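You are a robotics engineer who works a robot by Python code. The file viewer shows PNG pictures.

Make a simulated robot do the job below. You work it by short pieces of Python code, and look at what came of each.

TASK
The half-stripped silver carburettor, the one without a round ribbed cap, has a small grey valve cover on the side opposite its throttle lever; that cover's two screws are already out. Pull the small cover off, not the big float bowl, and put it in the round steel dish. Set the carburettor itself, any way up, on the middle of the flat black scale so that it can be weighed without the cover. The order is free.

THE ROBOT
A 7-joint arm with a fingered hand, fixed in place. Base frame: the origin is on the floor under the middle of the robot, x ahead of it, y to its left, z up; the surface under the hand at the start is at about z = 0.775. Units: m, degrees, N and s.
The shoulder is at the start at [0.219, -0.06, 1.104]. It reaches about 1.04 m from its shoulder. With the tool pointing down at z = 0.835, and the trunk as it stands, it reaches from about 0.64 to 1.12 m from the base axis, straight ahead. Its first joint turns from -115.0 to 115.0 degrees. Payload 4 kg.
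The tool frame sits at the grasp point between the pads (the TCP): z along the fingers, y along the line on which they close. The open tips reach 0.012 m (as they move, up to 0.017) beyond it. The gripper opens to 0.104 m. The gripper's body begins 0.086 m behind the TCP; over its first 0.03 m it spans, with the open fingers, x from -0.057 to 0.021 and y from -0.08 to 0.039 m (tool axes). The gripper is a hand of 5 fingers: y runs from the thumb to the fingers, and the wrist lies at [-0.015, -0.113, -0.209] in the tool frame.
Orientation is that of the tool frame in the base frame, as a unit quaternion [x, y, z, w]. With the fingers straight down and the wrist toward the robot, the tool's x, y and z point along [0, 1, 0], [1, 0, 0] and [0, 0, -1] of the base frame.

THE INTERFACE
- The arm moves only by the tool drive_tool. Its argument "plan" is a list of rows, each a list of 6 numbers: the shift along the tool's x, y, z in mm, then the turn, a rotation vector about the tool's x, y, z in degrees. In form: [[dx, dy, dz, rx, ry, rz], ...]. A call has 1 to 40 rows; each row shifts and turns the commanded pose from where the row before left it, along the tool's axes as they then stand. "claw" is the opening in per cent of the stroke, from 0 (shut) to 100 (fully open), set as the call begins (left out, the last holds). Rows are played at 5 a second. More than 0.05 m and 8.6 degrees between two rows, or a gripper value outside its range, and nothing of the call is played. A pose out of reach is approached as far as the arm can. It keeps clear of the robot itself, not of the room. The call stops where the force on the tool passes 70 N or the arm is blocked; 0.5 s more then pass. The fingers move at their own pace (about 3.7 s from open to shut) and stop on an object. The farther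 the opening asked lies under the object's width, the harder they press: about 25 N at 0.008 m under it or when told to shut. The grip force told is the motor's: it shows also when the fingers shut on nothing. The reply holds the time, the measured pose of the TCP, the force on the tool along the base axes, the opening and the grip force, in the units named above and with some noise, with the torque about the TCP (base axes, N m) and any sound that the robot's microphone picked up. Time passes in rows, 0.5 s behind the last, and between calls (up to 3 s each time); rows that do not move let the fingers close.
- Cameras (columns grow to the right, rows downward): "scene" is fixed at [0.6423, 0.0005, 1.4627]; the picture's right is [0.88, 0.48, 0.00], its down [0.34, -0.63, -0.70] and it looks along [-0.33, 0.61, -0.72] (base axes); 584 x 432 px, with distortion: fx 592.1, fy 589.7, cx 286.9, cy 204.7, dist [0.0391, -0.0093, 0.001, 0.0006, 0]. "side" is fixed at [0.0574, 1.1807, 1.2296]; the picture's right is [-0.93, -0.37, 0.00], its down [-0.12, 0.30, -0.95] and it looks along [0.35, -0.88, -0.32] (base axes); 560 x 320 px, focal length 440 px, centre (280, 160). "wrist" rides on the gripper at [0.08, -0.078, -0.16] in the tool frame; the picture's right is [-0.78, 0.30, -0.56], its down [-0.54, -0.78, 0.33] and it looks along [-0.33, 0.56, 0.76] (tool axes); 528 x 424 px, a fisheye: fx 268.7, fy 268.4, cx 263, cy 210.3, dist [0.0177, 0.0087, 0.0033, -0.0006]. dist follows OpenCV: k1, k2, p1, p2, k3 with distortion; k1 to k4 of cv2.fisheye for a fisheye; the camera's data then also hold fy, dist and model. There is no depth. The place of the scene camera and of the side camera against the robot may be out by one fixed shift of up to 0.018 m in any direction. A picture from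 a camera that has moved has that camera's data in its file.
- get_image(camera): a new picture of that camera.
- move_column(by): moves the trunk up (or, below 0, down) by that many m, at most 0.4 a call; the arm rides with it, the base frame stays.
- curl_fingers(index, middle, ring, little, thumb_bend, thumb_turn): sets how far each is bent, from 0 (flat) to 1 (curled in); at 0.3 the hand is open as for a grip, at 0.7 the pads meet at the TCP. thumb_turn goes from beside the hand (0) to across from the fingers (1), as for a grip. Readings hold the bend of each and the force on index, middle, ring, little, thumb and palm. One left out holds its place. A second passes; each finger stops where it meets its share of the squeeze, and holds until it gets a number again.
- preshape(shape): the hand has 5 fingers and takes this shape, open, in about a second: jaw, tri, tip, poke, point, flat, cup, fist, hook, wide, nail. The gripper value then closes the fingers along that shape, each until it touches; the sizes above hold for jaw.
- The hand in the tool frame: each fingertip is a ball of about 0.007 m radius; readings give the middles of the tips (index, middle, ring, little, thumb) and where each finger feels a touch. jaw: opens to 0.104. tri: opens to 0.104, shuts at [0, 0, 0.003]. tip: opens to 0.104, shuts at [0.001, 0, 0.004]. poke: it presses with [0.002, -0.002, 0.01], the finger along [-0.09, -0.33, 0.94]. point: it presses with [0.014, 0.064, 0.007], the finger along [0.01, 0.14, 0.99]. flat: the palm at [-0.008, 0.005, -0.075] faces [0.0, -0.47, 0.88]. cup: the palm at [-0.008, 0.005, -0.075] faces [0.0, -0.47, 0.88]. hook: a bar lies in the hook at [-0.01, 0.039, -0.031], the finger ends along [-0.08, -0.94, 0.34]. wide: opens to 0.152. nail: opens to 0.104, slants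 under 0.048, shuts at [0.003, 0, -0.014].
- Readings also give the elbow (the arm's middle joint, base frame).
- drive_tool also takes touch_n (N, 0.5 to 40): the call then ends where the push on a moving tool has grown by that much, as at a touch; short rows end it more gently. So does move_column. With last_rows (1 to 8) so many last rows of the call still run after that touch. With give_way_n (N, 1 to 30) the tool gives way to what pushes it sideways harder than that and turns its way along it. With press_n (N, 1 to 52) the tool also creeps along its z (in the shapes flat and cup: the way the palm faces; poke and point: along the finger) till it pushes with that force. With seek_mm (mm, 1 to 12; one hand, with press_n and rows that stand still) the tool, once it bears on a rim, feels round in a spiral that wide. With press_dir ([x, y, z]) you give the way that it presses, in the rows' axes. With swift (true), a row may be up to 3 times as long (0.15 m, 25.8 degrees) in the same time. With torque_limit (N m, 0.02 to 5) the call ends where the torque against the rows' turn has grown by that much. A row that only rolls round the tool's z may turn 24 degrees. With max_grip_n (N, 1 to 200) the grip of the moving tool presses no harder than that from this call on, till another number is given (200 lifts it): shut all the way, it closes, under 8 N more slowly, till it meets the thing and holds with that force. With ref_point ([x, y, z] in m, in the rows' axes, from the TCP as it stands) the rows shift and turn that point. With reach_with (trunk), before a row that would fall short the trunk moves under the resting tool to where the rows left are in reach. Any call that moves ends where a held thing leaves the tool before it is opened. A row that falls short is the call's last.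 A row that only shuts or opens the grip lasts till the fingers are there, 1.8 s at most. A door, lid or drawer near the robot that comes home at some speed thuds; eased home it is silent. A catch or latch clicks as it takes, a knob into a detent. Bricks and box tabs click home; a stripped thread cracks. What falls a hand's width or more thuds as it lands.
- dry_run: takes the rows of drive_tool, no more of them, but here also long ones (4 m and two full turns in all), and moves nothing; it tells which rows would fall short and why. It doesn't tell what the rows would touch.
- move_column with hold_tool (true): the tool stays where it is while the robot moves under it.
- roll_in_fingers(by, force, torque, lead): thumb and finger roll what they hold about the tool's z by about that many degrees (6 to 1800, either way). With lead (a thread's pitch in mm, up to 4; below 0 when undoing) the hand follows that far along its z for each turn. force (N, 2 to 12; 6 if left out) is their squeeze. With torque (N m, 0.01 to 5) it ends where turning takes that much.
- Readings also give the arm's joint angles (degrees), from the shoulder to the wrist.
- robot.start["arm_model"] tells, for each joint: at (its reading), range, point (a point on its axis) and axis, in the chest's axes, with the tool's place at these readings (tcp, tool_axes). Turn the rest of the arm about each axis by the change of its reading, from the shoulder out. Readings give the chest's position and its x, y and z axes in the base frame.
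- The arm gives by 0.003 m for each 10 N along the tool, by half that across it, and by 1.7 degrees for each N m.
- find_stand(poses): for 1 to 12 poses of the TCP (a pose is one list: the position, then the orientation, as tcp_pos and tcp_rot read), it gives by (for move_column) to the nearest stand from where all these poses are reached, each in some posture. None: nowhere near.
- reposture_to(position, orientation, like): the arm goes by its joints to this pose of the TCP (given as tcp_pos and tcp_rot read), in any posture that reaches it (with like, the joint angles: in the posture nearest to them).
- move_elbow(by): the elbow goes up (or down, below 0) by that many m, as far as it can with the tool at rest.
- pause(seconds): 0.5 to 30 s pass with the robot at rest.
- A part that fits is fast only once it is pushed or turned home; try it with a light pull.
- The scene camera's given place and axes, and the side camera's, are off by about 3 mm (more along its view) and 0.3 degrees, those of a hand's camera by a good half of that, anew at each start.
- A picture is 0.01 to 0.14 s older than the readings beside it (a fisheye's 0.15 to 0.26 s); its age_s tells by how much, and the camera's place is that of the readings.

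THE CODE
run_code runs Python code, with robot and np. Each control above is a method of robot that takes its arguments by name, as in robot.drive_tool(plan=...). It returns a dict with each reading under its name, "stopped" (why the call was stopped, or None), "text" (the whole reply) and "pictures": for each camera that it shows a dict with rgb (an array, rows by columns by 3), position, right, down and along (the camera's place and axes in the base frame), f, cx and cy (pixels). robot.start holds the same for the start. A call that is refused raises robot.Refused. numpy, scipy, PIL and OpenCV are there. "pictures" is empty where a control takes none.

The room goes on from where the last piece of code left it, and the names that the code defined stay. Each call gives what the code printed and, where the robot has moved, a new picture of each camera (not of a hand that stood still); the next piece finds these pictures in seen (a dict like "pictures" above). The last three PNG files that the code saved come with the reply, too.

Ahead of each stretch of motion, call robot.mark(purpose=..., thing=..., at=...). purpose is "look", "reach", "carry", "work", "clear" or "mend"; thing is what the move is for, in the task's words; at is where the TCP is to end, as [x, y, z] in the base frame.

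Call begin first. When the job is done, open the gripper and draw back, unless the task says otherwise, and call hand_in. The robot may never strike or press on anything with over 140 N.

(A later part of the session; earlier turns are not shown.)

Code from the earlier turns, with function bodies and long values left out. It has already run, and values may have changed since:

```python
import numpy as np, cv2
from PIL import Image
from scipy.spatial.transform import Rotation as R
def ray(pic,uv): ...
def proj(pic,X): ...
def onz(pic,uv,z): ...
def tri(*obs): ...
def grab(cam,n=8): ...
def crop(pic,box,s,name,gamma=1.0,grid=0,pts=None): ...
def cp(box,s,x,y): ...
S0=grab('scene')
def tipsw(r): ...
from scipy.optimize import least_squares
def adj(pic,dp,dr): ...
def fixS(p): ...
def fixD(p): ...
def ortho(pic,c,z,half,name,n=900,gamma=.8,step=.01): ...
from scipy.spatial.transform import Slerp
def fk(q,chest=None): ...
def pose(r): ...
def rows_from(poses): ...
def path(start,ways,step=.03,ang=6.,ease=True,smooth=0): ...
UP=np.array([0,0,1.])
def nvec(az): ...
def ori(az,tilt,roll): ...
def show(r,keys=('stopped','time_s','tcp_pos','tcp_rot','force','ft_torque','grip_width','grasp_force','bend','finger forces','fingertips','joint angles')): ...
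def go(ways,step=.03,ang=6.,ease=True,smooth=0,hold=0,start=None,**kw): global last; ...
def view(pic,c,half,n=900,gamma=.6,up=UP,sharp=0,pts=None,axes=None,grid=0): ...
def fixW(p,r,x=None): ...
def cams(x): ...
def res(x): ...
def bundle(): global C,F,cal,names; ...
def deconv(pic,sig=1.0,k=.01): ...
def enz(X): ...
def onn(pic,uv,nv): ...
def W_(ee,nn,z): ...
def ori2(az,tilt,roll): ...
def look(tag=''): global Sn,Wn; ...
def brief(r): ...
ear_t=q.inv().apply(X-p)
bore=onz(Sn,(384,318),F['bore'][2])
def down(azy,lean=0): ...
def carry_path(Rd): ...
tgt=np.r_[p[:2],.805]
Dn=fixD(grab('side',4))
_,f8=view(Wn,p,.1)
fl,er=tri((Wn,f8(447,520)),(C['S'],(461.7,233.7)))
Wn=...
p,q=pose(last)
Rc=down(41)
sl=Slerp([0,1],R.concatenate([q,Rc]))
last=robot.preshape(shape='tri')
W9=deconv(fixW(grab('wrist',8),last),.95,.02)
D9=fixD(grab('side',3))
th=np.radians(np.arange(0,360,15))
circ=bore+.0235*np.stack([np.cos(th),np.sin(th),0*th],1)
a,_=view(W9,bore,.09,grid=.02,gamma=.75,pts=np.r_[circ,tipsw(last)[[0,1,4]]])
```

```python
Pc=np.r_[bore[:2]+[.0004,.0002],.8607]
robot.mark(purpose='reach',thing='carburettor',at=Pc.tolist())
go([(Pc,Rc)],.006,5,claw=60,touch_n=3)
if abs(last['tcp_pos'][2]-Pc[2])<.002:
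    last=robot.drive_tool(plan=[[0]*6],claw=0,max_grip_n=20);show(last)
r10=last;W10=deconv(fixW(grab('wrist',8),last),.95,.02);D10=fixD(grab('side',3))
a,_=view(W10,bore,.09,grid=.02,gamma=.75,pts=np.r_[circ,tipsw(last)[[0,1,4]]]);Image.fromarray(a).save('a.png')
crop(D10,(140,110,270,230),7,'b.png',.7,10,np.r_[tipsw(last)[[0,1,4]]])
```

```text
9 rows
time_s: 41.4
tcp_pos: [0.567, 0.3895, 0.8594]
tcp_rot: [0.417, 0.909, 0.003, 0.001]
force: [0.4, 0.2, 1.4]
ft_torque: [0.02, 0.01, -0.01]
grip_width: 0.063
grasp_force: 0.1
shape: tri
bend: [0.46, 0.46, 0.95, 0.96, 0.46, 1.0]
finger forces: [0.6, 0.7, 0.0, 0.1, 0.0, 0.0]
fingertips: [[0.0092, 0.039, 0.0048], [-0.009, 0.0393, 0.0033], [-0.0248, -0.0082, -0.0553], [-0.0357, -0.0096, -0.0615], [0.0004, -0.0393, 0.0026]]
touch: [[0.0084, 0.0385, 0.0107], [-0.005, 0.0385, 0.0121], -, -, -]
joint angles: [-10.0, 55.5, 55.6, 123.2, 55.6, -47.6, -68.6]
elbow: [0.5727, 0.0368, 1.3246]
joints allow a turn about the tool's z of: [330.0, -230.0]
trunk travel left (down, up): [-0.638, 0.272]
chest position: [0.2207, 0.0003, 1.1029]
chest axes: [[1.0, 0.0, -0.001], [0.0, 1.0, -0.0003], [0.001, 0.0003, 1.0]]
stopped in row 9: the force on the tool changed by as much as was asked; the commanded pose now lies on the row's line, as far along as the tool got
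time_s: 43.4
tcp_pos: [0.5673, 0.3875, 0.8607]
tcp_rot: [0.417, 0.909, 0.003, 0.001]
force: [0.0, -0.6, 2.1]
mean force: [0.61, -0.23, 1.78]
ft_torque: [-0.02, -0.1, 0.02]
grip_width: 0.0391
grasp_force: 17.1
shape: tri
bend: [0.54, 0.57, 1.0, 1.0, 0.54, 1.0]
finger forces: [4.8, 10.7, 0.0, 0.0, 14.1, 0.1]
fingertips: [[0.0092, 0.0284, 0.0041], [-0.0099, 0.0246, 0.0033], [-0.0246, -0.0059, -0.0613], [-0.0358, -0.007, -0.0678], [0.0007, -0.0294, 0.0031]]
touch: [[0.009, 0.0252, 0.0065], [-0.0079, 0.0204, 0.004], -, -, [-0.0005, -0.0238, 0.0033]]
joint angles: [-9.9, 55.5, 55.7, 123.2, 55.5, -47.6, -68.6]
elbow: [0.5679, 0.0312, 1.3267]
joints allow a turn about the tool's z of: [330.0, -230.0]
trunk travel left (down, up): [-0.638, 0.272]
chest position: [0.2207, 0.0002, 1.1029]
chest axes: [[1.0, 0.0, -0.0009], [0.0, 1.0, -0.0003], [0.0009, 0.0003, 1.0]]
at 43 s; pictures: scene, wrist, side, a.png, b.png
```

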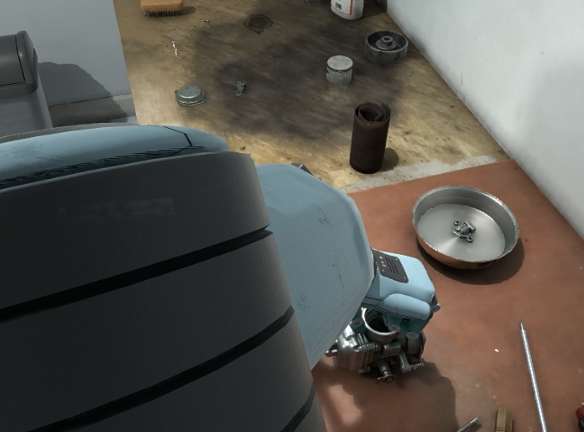

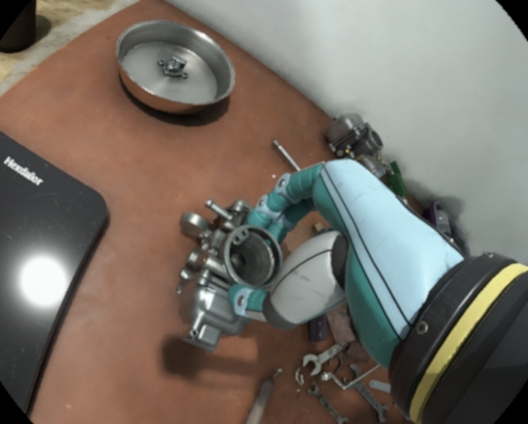

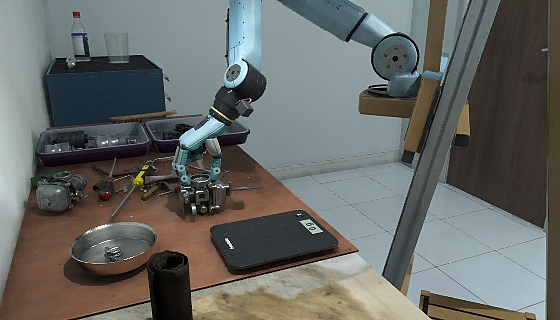

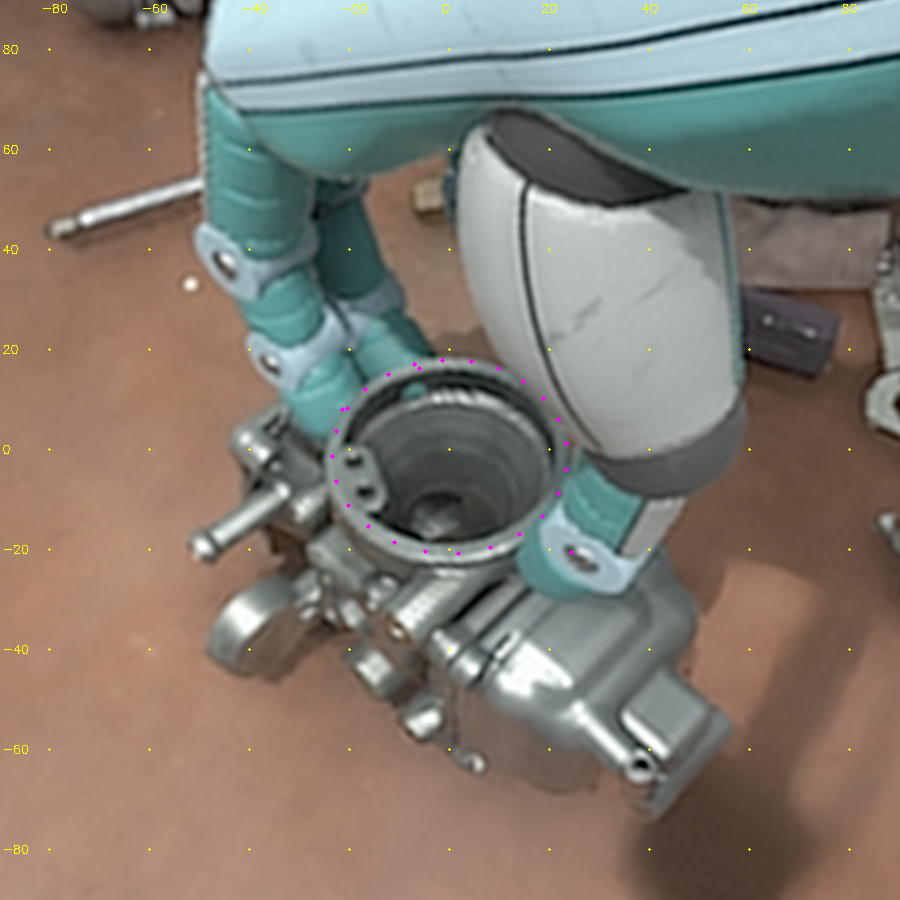

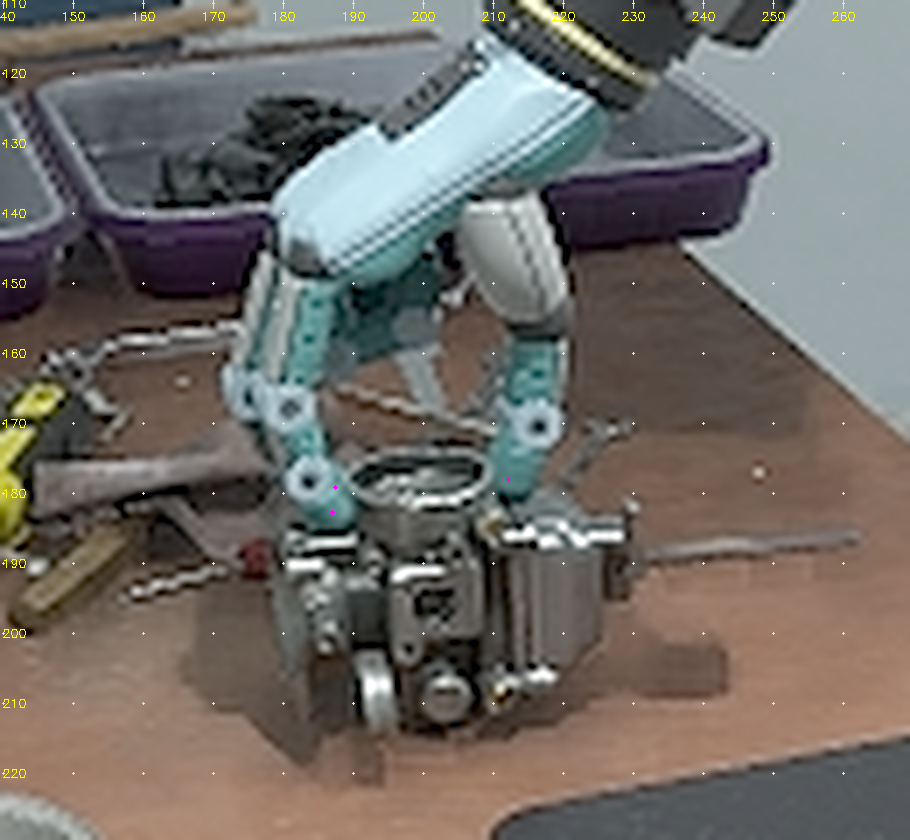

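```python
im=np.asarray(S0['rgb']);m=((im.max(2)<95)&(np.abs(im[...,0]-im[...,2])<14)).astype(np.uint8)
def line(a,b):return np.cross([*a,1],[*b,1])
Ls=[line((190,221),(301,197.7)),line((319,203),(350.3,270)),line((343,283),(208,312.7)),line((195.5,305),(179.5,231))]
cs=[]
for i in range(4):
    h=np.cross(Ls[i],Ls[(i+1)%4]);cs.append(onz(C['S'],h[:2]/h[2],.798))
cs=np.array(cs);sc=cs.mean(0);print(cs,sc,np.linalg.norm(cs-np.roll(cs,1,0),axis=1))
p,q=pose(last);N,E=nvec(131)
Ps=np.r_[(sc+.006*E)[:2],p[2]+.019]
robot.mark(purpose='carry',thing='carburettor',at=Ps.tolist())
print(robot.dry_run(plan=rows_from([(p,q),(p+[0,0,.045],q),(Ps+[0,0,.028],q),(Ps,q),(Ps+[0,0,.12],q)]))['text'])
go([(p+[-.003,.001,.04],q)],.008,5,hold=2)
Wn=deconv(fixW(grab('wrist',6),last),.95,.02);Dn=fixD(grab('side',3))
a,_=view(Wn,pose(last)[0],.09,grid=.02,gamma=.75);Image.fromarray(a).save('a.png')
crop(Dn,(140,110,360,290),5,'b.png',.7,10,np.r_[cs,[sc]])
```

```text
[[0.3768 0.5962 0.798 ]
 [0.4995 0.4729 0.798 ]
 [0.3421 0.3234 0.798 ]
 [0.2243 0.4432 0.798 ]] [0.3607 0.4589 0.798 ] [0.216  0.1739 0.2171 0.168 ]
every row is in reach
fingertips at the last pose, as now bent (base frame): [[0.38, 0.491, 0.995], [0.389, 0.475, 0.996], [0.375, 0.442, 1.061], [0.382, 0.434, 1.067], [0.342, 0.448, 0.996]]
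9 rows
time_s: 45.4
tcp_pos: [0.5643, 0.392, 0.903]
tcp_rot: [0.417, 0.909, 0.002, 0.001]
force: [-0.5, -0.5, -3.0]
mean force: [-0.26, -0.04, -3.04]
ft_torque: [0.02, 0.0, -0.01]
grip_width: 0.0354
grasp_force: 19.6
shape: tri
bend: [0.55, 0.57, 1.0, 1.0, 0.55, 1.0]
finger forces: [5.5, 12.5, 0.0, 0.0, 17.8, 0.1]
fingertips: [[0.0084, 0.0274, 0.0039], [-0.0088, 0.0245, 0.0044], [-0.0257, -0.0041, -0.0655], [-0.0367, -0.0047, -0.0701], [-0.0012, -0.029, 0.0023]]
touch: [[0.0088, 0.0225, 0.004], [-0.0074, 0.0196, 0.0049], -, -, [-0.0003, -0.025, 0.0038]]
joint angles: [-9.3, 49.6, 57.5, 123.4, 62.6, -44.6, -72.0]
elbow: [0.5438, 0.0271, 1.3596]
joints allow a turn about the tool's z of: [330.0, -230.0]
trunk travel left (down, up): [-0.638, 0.272]
chest position: [0.2208, 0.0003, 1.1029]
chest axes: [[1.0, 0.0, -0.001], [0.0, 1.0, -0.0004], [0.001, 0.0004, 1.0]]
at 45 s; pictures: scene, wrist, side, a.png, b.png
```

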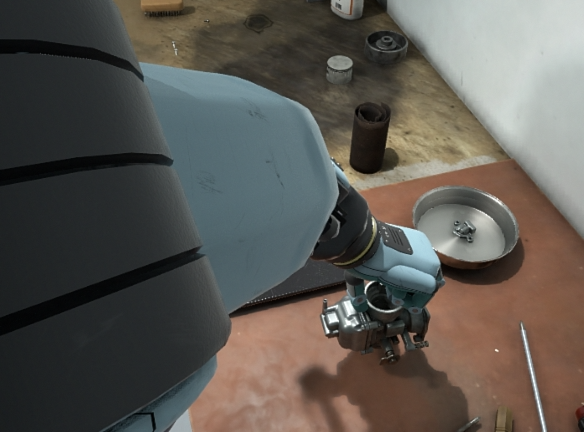

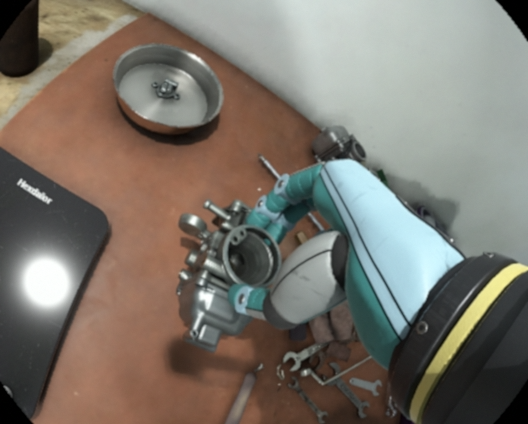

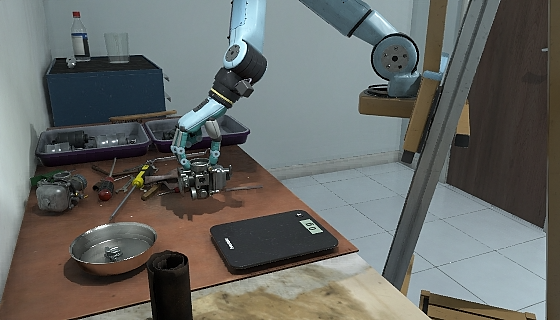

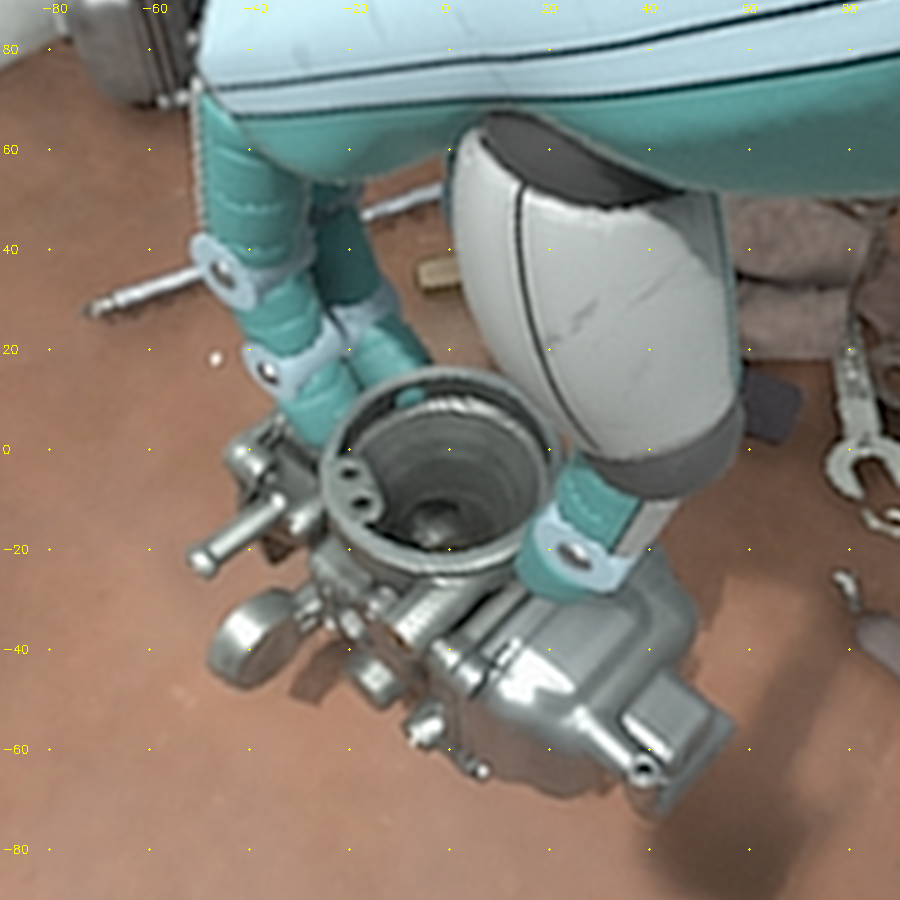

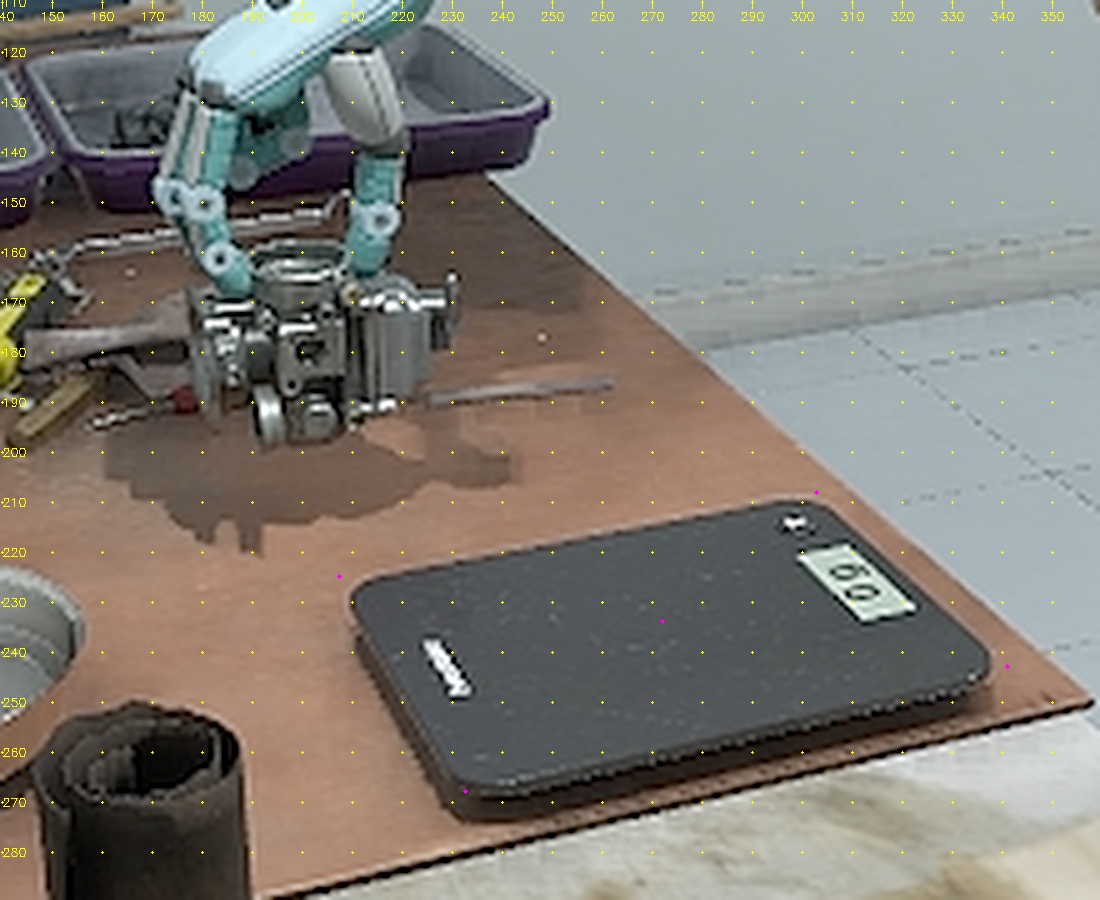

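```python
p,q=pose(last)
Ps=np.r_[(sc+.008*E-.002*N)[:2],.8797]
robot.mark(purpose='carry',thing='carburettor',at=Ps.tolist())
go([(np.r_[p[:2]*.8+Ps[:2]*.2,.913],q),(np.r_[p[:2]*.12+Ps[:2]*.88,.908],q),(Ps+[0,0,.009],q)],.02,5,smooth=1)
go([(Ps-[0,0,.006],q)],.002,5,ease=False,touch_n=2.8)
Wn=deconv(fixW(grab('wrist',6),last),.95,.02);Dn=fixD(grab('side',3))
crop(Wn,(0,0,528,424),2,'a.png',.8,0,np.r_[cs,[sc]])
crop(Dn,(190,130,360,290),6,'b.png',.7,10,np.r_[cs,[sc]])
```

```text
14 rows
time_s: 47.1
tcp_pos: [0.4788, 0.4211, 0.9098]
tcp_rot: [0.417, 0.909, 0.002, 0.001]
force: [0.4, 0.2, 0.2]
ft_torque: [-0.02, -0.01, 0.02]
grip_width: 0.0105
grasp_force: 0.1
shape: tri
bend: [0.62, 0.69, 0.95, 0.96, 0.67, 1.0]
finger forces: [0.0, 0.0, 0.0, 0.0, 0.0, 0.0]
fingertips: [[0.0085, 0.0169, 0.0038], [-0.0094, 0.0089, 0.0031], [-0.0238, -0.0072, -0.055], [-0.0358, -0.0089, -0.0606], [0.0004, -0.013, 0.0033]]
joint angles: [-17.9, 49.4, 60.7, 126.3, 65.9, -53.0, -64.9]
elbow: [0.5255, 0.0752, 1.3658]
joints allow a turn about the tool's z of: [320.0, -250.0]
trunk travel left (down, up): [-0.638, 0.272]
chest position: [0.2205, 0.0004, 1.1033]
chest axes: [[1.0, -0.0002, -0.0009], [0.0002, 1.0, -0.0005], [0.0009, 0.0005, 1.0]]
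stopped in row 7: the held thing left the tool; the commanded pose is now the measured one
Traceback (most recent call last):
  File "code32", line 6, in <module>
    go([(Ps-[0,0,.006],q)],.002,5,ease=False,touch_n=2.8)
    ~~^^^^^^^^^^^^^^^^^^^^^^^^^^^^^^^^^^^^^^^^^^^^^^^^^^^
  File "code6", line 8, in go
    last=robot.drive_tool(plan=rows,**kw);print(len(rows),'rows');show(last);return last
Refused: the rows must be a list of 1 to 40 entries
at 47 s; pictures: scene, wrist, side
```

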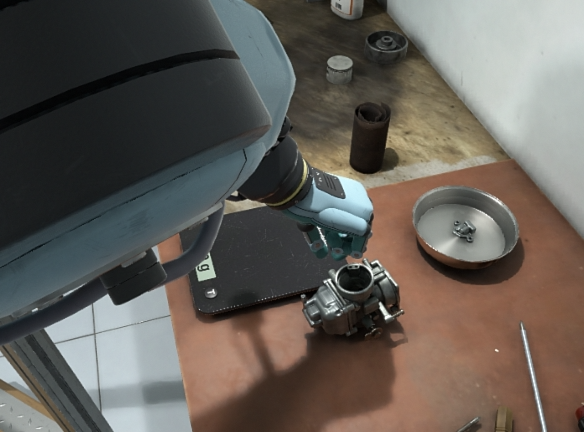

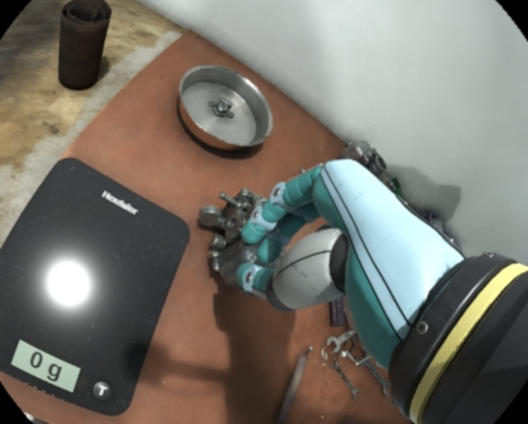

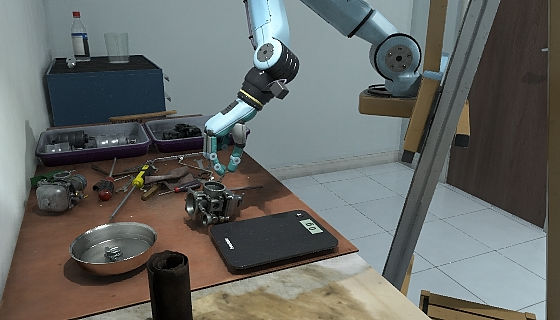

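```python
r11=last;W11=deconv(fixW(grab('wrist',16),last),.95,.012);S11=fixS(grab('scene',6));D11=fixD(grab('side',6))
crop(S11,(285,240,415,360),8,'a.png',.65,10)
crop(D11,(175,165,255,235),13,'b.png',.6,5)
crop(W11,(175,170,305,310),7,'c.png',.65,10)
```

```text
at 48 s; pictures: a.png, b.png, c.png
```

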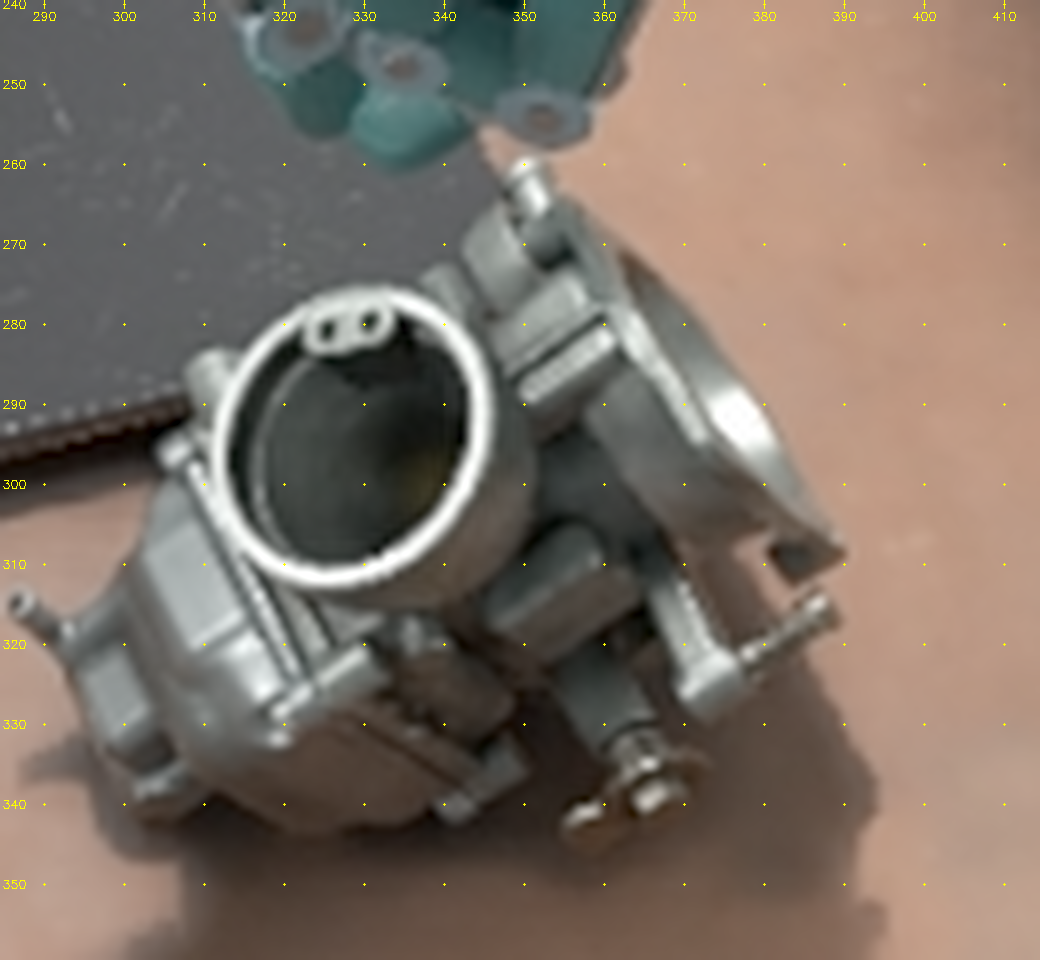

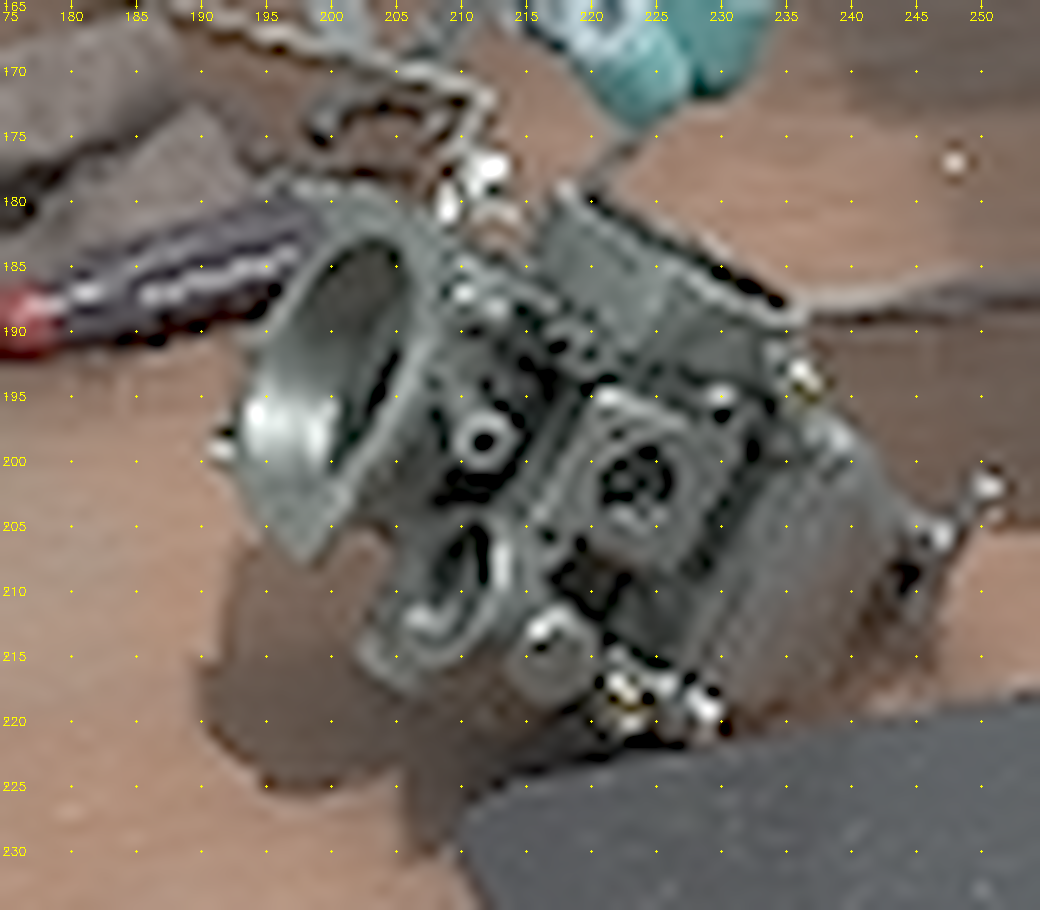

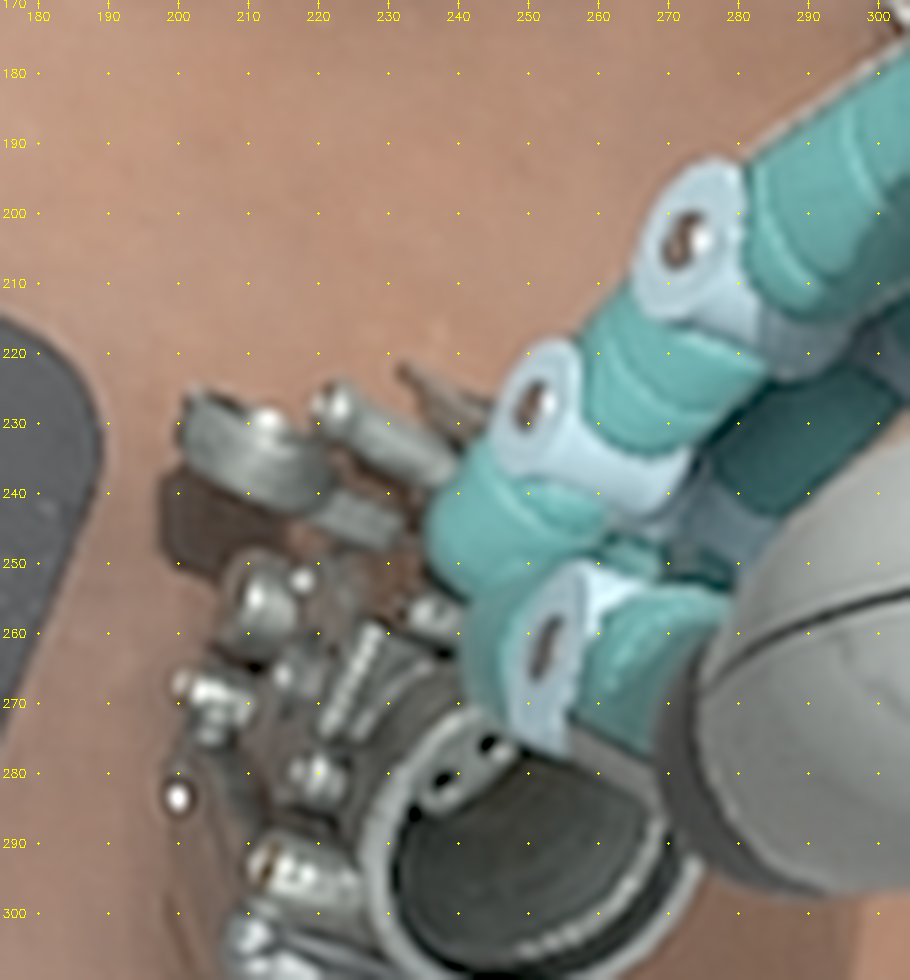

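```python
S11b=fixS(grab('scene',4));print('change',np.abs(S11b['rgb']-S11['rgb'])[255:350,285:395].mean())
N0,E0=nvec(128);O0=F['bore']-[0,0,.0325];B0=R.from_matrix(np.stack([E0,N0,UP],1))
Lc={k:B0.inv().apply(F[k]-O0) for k in('bore','drain','tube','ubrass','lbrass','plug','boss')}
obs=[(S11,'bore',(328.7,294)),(S11,'drain',(287.2,315)),(D11,'tube',(211.6,198.4)),(D11,'drain',(250.5,202)),(D11,'ubrass',(236.3,193.8)),(D11,'lbrass',(222.7,218.2)),(D11,'plug',(217,215.5)),(D11,'bore',(227.3,184.3)),(W11,'bore',(250.5,290)),(W11,'ubrass',(212,292.7)),(W11,'tube',(221,227)),(W11,'lbrass',(201,267.5))]
def rs(x):return np.concatenate([proj(c,x[:3]+R.from_rotvec(x[3:]).apply(Lc[k]))-uv for c,k,uv in obs])
s=least_squares(rs,np.r_[O0+[-.04,.01,0],(B0*R.from_euler('y',-30,degrees=True)).as_rotvec()])
O1=s.x[:3];B1=R.from_rotvec(s.x[3:]);print(O1,B1.as_matrix().T,np.round(s.fun,1))
def incarb(pic,O,B):
    p=dict(pic);p['position']=B.inv().apply(pic['position']-O)
    for k in('right','down','along'):p[k]=B.inv().apply(pic[k])
    return p
A0=incarb(C['S'],O0,B0);A1=incarb(S11,O1,B1)
for nm,a,b in[('box outer top -e',(382.5,353.3),(346.5,319)),('box outer top +e',(400,350.5),(361,310)),('box outer bottom -e',(383,360.3),(353,323.3)),('box outer bottom +e',(399.5,357.5),(365.5,315.5)),('shaft end',(387,384),(366,339.5)),('idle boss',(404,373),(372.5,325)),('idle screw',(422,369.5),(388,315)),('flange corner',(372,348),(332,321.5)),('lower corner',(368.5,371),(349,335)),('small boss',(375.5,352.5),(337,321.5))]:
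    X,er=tri((A0,a),(A1,b));print(nm,X*1000,er,'world',O1+B1.apply(X))
seat=O1+B1.apply([.001,.027,0]);print('seat',seat,'com~',O1+B1.apply([-.005,0,-.006]))
crop(D11,(175,165,255,235),13,'b.png',.6,5,[seat]);crop(S11,(160,180,420,360),4,'a.png',.7,0,np.r_[cs,[sc]])
```

```text
change 0.3930170122275386
[0.5049 0.4078 0.8318] [[ 0.5564  0.6319  0.5396]
 [-0.7636  0.6449  0.0322]
 [-0.3276 -0.43    0.8413]] [ 0.5  0.3 -0.2 -1.4  0.2 -0.5  0.1  0.1  0.3  0.8 -0.2  0.6  0.2  0.6
 -0.7 -0.1  0.2  0.3  0.4  0.5 -0.9  0.4  1.  -0.5]
box outer top -e [ -2.9 -24.    1.3] [0.0004, 0.0004] world [0.5212 0.3899 0.8305]
box outer top +e [ 18.4 -24.1   1.1] [0.0009, 0.0009] world [0.5332 0.4034 0.8418]
box outer bottom -e [ -1.3 -26.6 -11.7] [0.0009, 0.0009] world [0.5283 0.3948 0.8203]
box outer bottom +e [ 18.  -28.4  -8.4] [0.0013, 0.0013] world [0.5393 0.4044 0.8335]
shaft end [ -0.4 -46.8 -29.4] [0.0001, 0.0001] world [0.55   0.39   0.8053]
idle boss [ 19.  -43.4 -14. ] [0.0007, 0.0007] world [0.5532 0.3978 0.8288]
idle screw [ 41.5 -42.5 -15.3] [0.0001, 0.0001] world [0.5655 0.4132 0.8399]
flange corner [-16.9 -23.3  15.8] [0.0004, 0.0004] world [0.5081 0.3753 0.8352]
lower corner [-17.4 -27.8 -30. ] [0.0008, 0.0008] world [0.5263 0.3917 0.7962]
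small boss [-12.8 -25.    9.5] [0.0007, 0.0007] world [0.5138 0.3795 0.832 ]
seat [0.4848 0.4258 0.8332] com~ [0.5041 0.4072 0.824 ]
at 48 s; pictures: b.png, a.png
```

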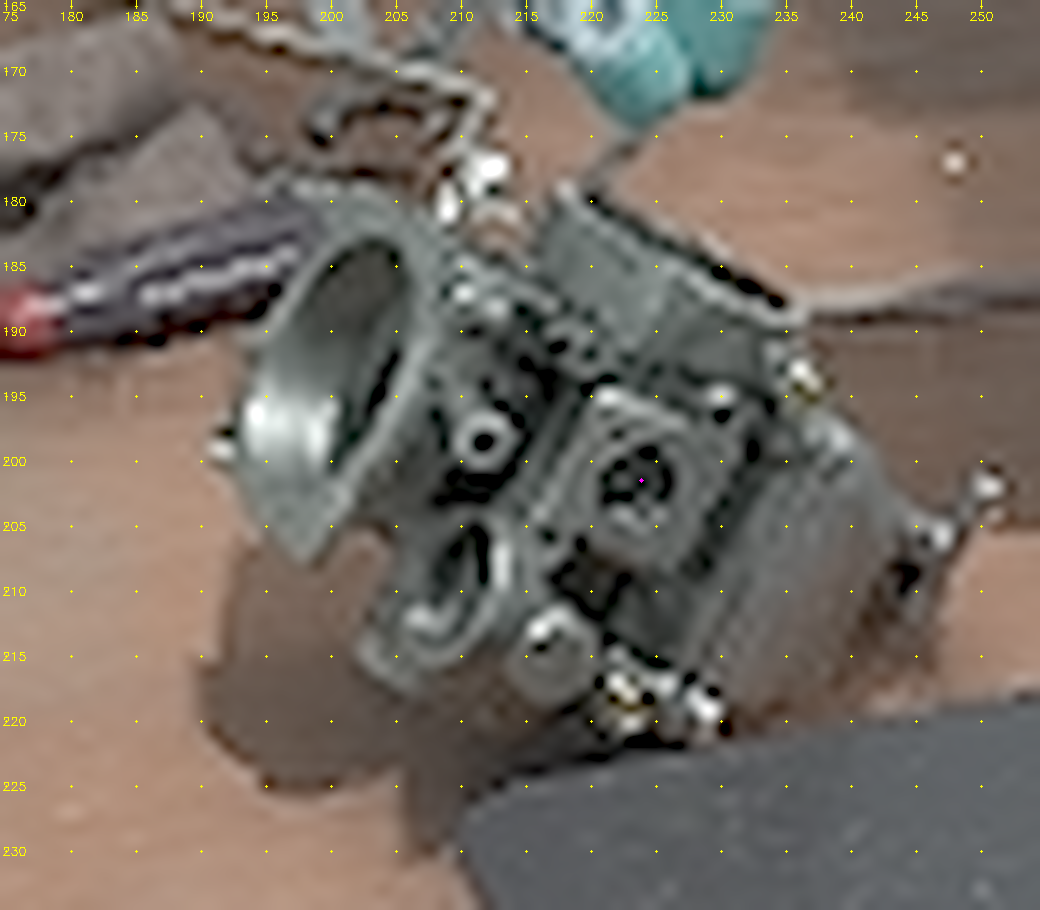

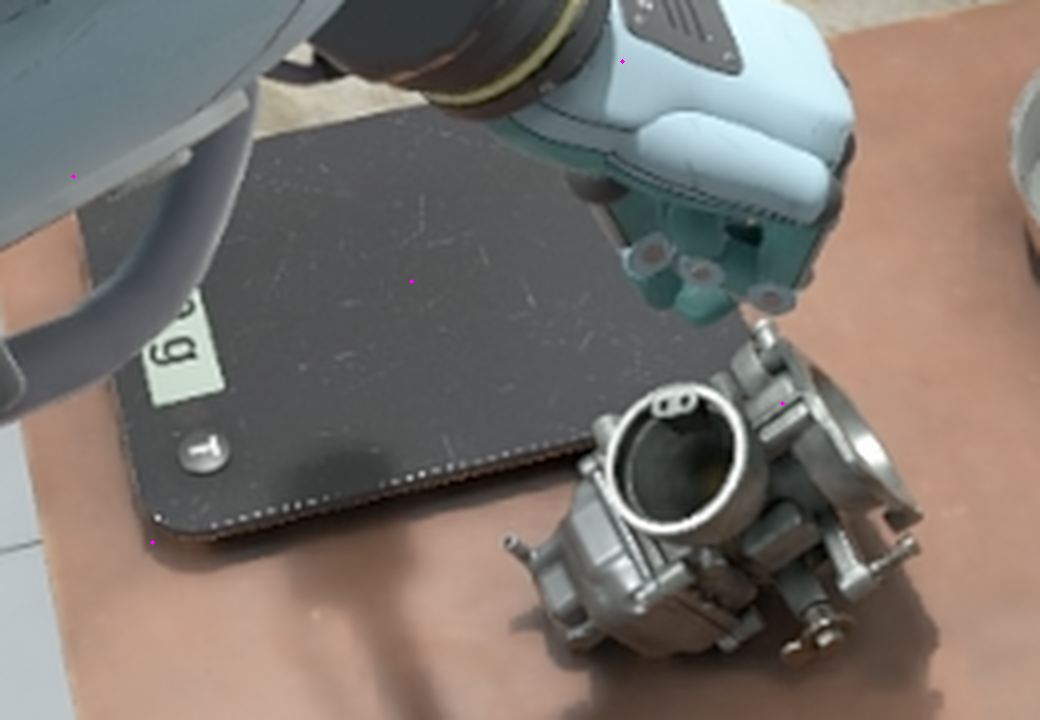

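```python
N,E=nvec(139.8);Rc=down(139.8-180)
Pc=O1-.001*E+.0005*N+[0,0,.002]
Ps=np.r_[(sc+.004*E)[:2],Pc[2]+.019]
p,q=pose(last);sl=Slerp([0,1],R.concatenate([q,Rc]))
pl=path((p,q),[(np.r_[Pc[:2],.905],sl(.85)),(np.r_[Pc[:2],.888],Rc)],.02,6.5,smooth=1)
dr=robot.dry_run(plan=rows_from(pl+[(Pc,Rc),(Pc+[0,0,.04],Rc),(Ps+[0,0,.02],Rc),(Ps,Rc),(Ps+[0,0,.13],Rc)]));print(dr['text'])
if 'every row' in dr['text']:
    robot.mark(purpose='mend',thing='carburettor',at=Pc.tolist())
    last=robot.drive_tool(plan=rows_from(pl),claw=72);show(last)
    Wn=deconv(fixW(grab('wrist',8),last),.95,.02);Dn=fixD(grab('side',3));Sn=fixS(grab('scene',3))
    tg=tipsw(last)[[0,1,4]]+Pc-pose(last)[0]
    a,_=view(Wn,O1,.09,grid=.02,gamma=.75,pts=np.r_[tg,[seat]]);Image.fromarray(a).save('a.png')
    crop(Sn,(270,210,420,360),6,'b.png',.7,10,tg)
```

```text
every row is in reach
fingertips at the last pose, as now bent (base frame): [[0.373, 0.465, 0.979], [0.36, 0.454, 0.979], [0.342, 0.449, 1.043], [0.334, 0.44, 1.049], [0.361, 0.465, 0.98]]
time_s: 52.1
tcp_pos: [0.5059, 0.4089, 0.8886]
tcp_rot: [0.907, 0.421, 0.001, -0.002]
force: [0.6, -0.1, 0.0]
ft_torque: [-0.01, -0.01, -0.01]
grip_width: 0.0727
grasp_force: 0.1
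shape: tri
bend: [0.41, 0.41, 0.95, 0.96, 0.43, 0.99]
finger forces: [0.0, 0.0, 0.0, 0.0, 0.0, 0.0]
fingertips: [[0.0089, 0.0456, 0.0035], [-0.0093, 0.0449, 0.0043], [-0.0253, -0.0074, -0.0547], [-0.0377, -0.008, -0.0616], [-0.002, -0.0459, 0.0027]]
joint angles: [-33.9, 57.4, 53.5, 103.1, 106.6, -86.7, -19.2]
elbow: [0.5072, 0.1714, 1.3129]
joints allow a turn about the tool's z of: [240.0, -330.0]
trunk travel left (down, up): [-0.638, 0.272]
chest position: [0.2206, 0.0007, 1.1032]
chest axes: [[1.0, 0.0, -0.0009], [0.0, 1.0, -0.0007], [0.0009, 0.0007, 1.0]]
at 52 s; pictures: scene, wrist, side, a.png, b.png
```

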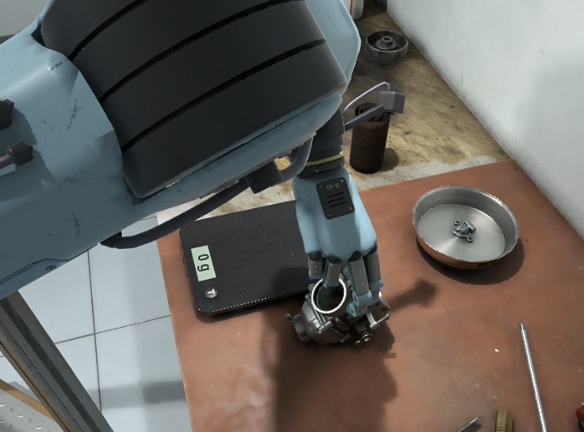

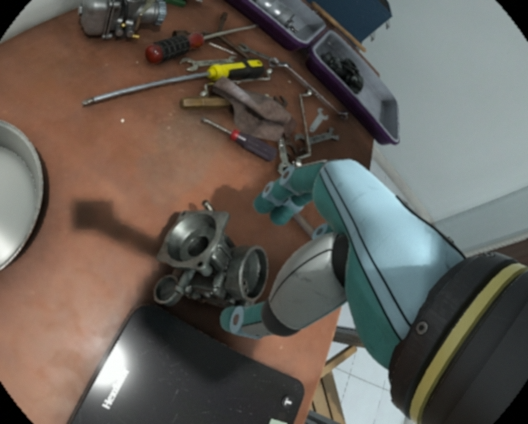

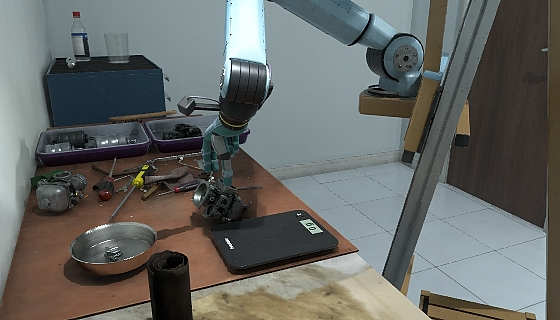

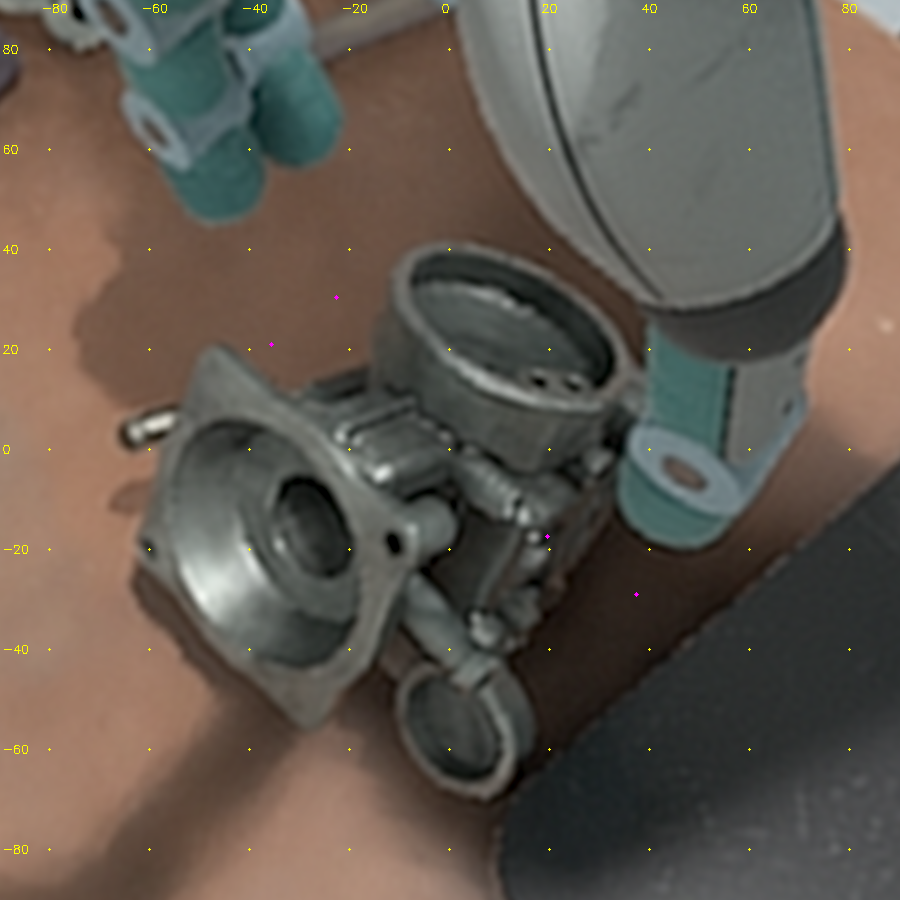

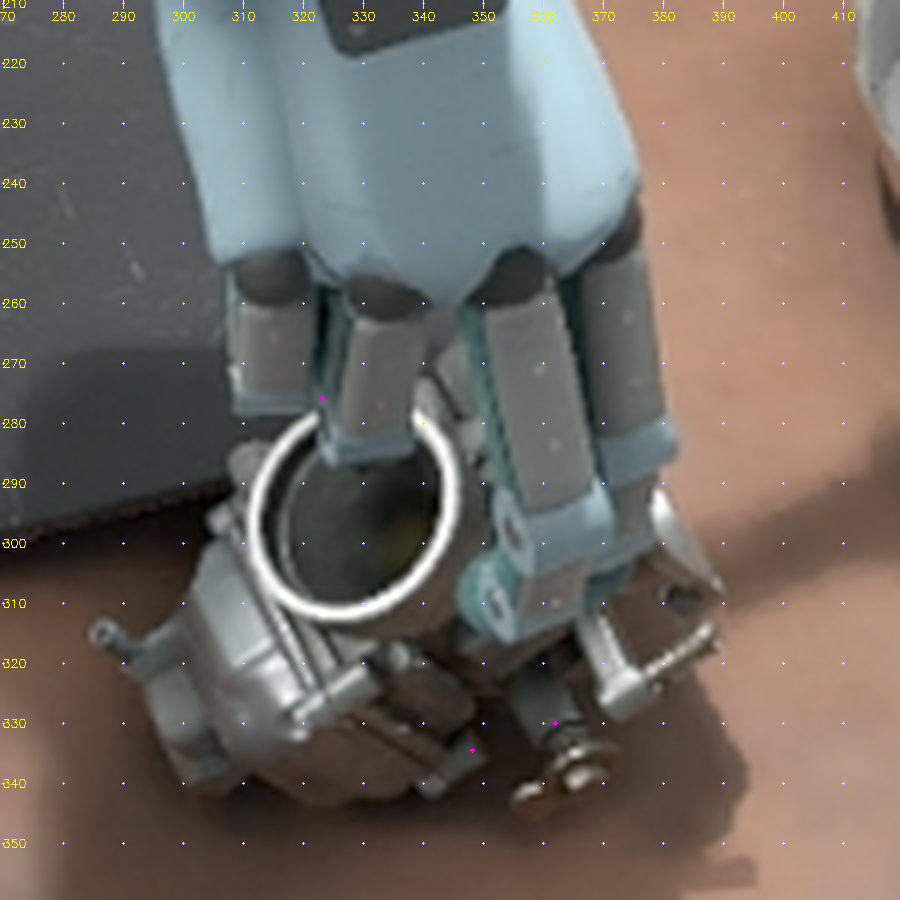

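```python
robot.mark(purpose='mend',thing='carburettor',at=Pc.tolist())
go([(Pc,Rc)],.005,5,ease=False,touch_n=3)
if abs(last['tcp_pos'][2]-Pc[2])<.004:
    last=robot.drive_tool(plan=[[0]*6],claw=0,max_grip_n=18);show(last)
r12=last;W12=deconv(fixW(grab('wrist',8),last),.95,.02);Dn=fixD(grab('side',3));Sn=fixS(grab('scene',3))
a,_=view(W12,pose(last)[0],.09,grid=.02,gamma=.75,pts=tipsw(last)[[0,1,4]]);Image.fromarray(a).save('a.png')
crop(Sn,(270,210,420,360),6,'b.png',.7,10);crop(Dn,(170,135,270,235),9,'c.png',.6,10)
```

```text
11 rows
time_s: 54.8
tcp_pos: [0.5014, 0.4064, 0.8336]
tcp_rot: [0.907, 0.422, 0.0, 0.002]
force: [-0.1, -0.3, 0.1]
ft_torque: [0.02, 0.0, 0.02]
grip_width: 0.0727
grasp_force: 0.1
shape: tri
bend: [0.41, 0.41, 0.95, 0.96, 0.43, 0.99]
finger forces: [0.1, 0.0, 0.0, 0.0, 0.1, 0.0]
fingertips: [[0.0089, 0.0456, 0.0035], [-0.0093, 0.0449, 0.0043], [-0.0253, -0.0074, -0.0547], [-0.0377, -0.008, -0.0616], [-0.002, -0.0459, 0.0027]]
joint angles: [-36.0, 62.4, 50.0, 102.8, 103.1, -84.3, -15.7]
elbow: [0.5169, 0.1938, 1.2772]
joints allow a turn about the tool's z of: [240.0, -330.0]
trunk travel left (down, up): [-0.638, 0.272]
chest position: [0.2206, 0.0007, 1.1032]
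chest axes: [[1.0, 0.0, -0.0009], [0.0, 1.0, -0.0007], [0.0009, 0.0007, 1.0]]
time_s: 56.9
tcp_pos: [0.5015, 0.4062, 0.8335]
tcp_rot: [0.907, 0.422, 0.0, 0.002]
force: [0.0, -0.2, 1.3]
mean force: [0.19, -0.1, 0.05]
ft_torque: [0.0, 0.0, 0.0]
grip_width: 0.0458
grasp_force: 18.2
shape: tri
bend: [0.51, 0.52, 0.99, 1.0, 0.55, 1.0]
finger forces: [9.3, 8.8, 0.0, 0.0, 17.6, 0.1]
fingertips: [[0.0092, 0.0311, 0.0036], [-0.0097, 0.0311, 0.0039], [-0.0255, -0.0067, -0.0624], [-0.0358, -0.0066, -0.0679], [-0.0006, -0.0307, 0.0023]]
touch: [[0.0087, 0.0273, 0.0039], [-0.0089, 0.0266, 0.0038], -, -, [0.0001, -0.0264, 0.0028]]
joint angles: [-36.0, 62.4, 49.9, 102.8, 103.1, -84.3, -15.7]
elbow: [0.5169, 0.1938, 1.2772]
joints allow a turn about the tool's z of: [240.0, -330.0]
trunk travel left (down, up): [-0.638, 0.272]
chest position: [0.2206, 0.0007, 1.1032]
chest axes: [[1.0, 0.0, -0.0009], [0.0, 1.0, -0.0007], [0.0009, 0.0007, 1.0]]
at 57 s; pictures: scene, wrist, side, a.png, b.png, c.png
```

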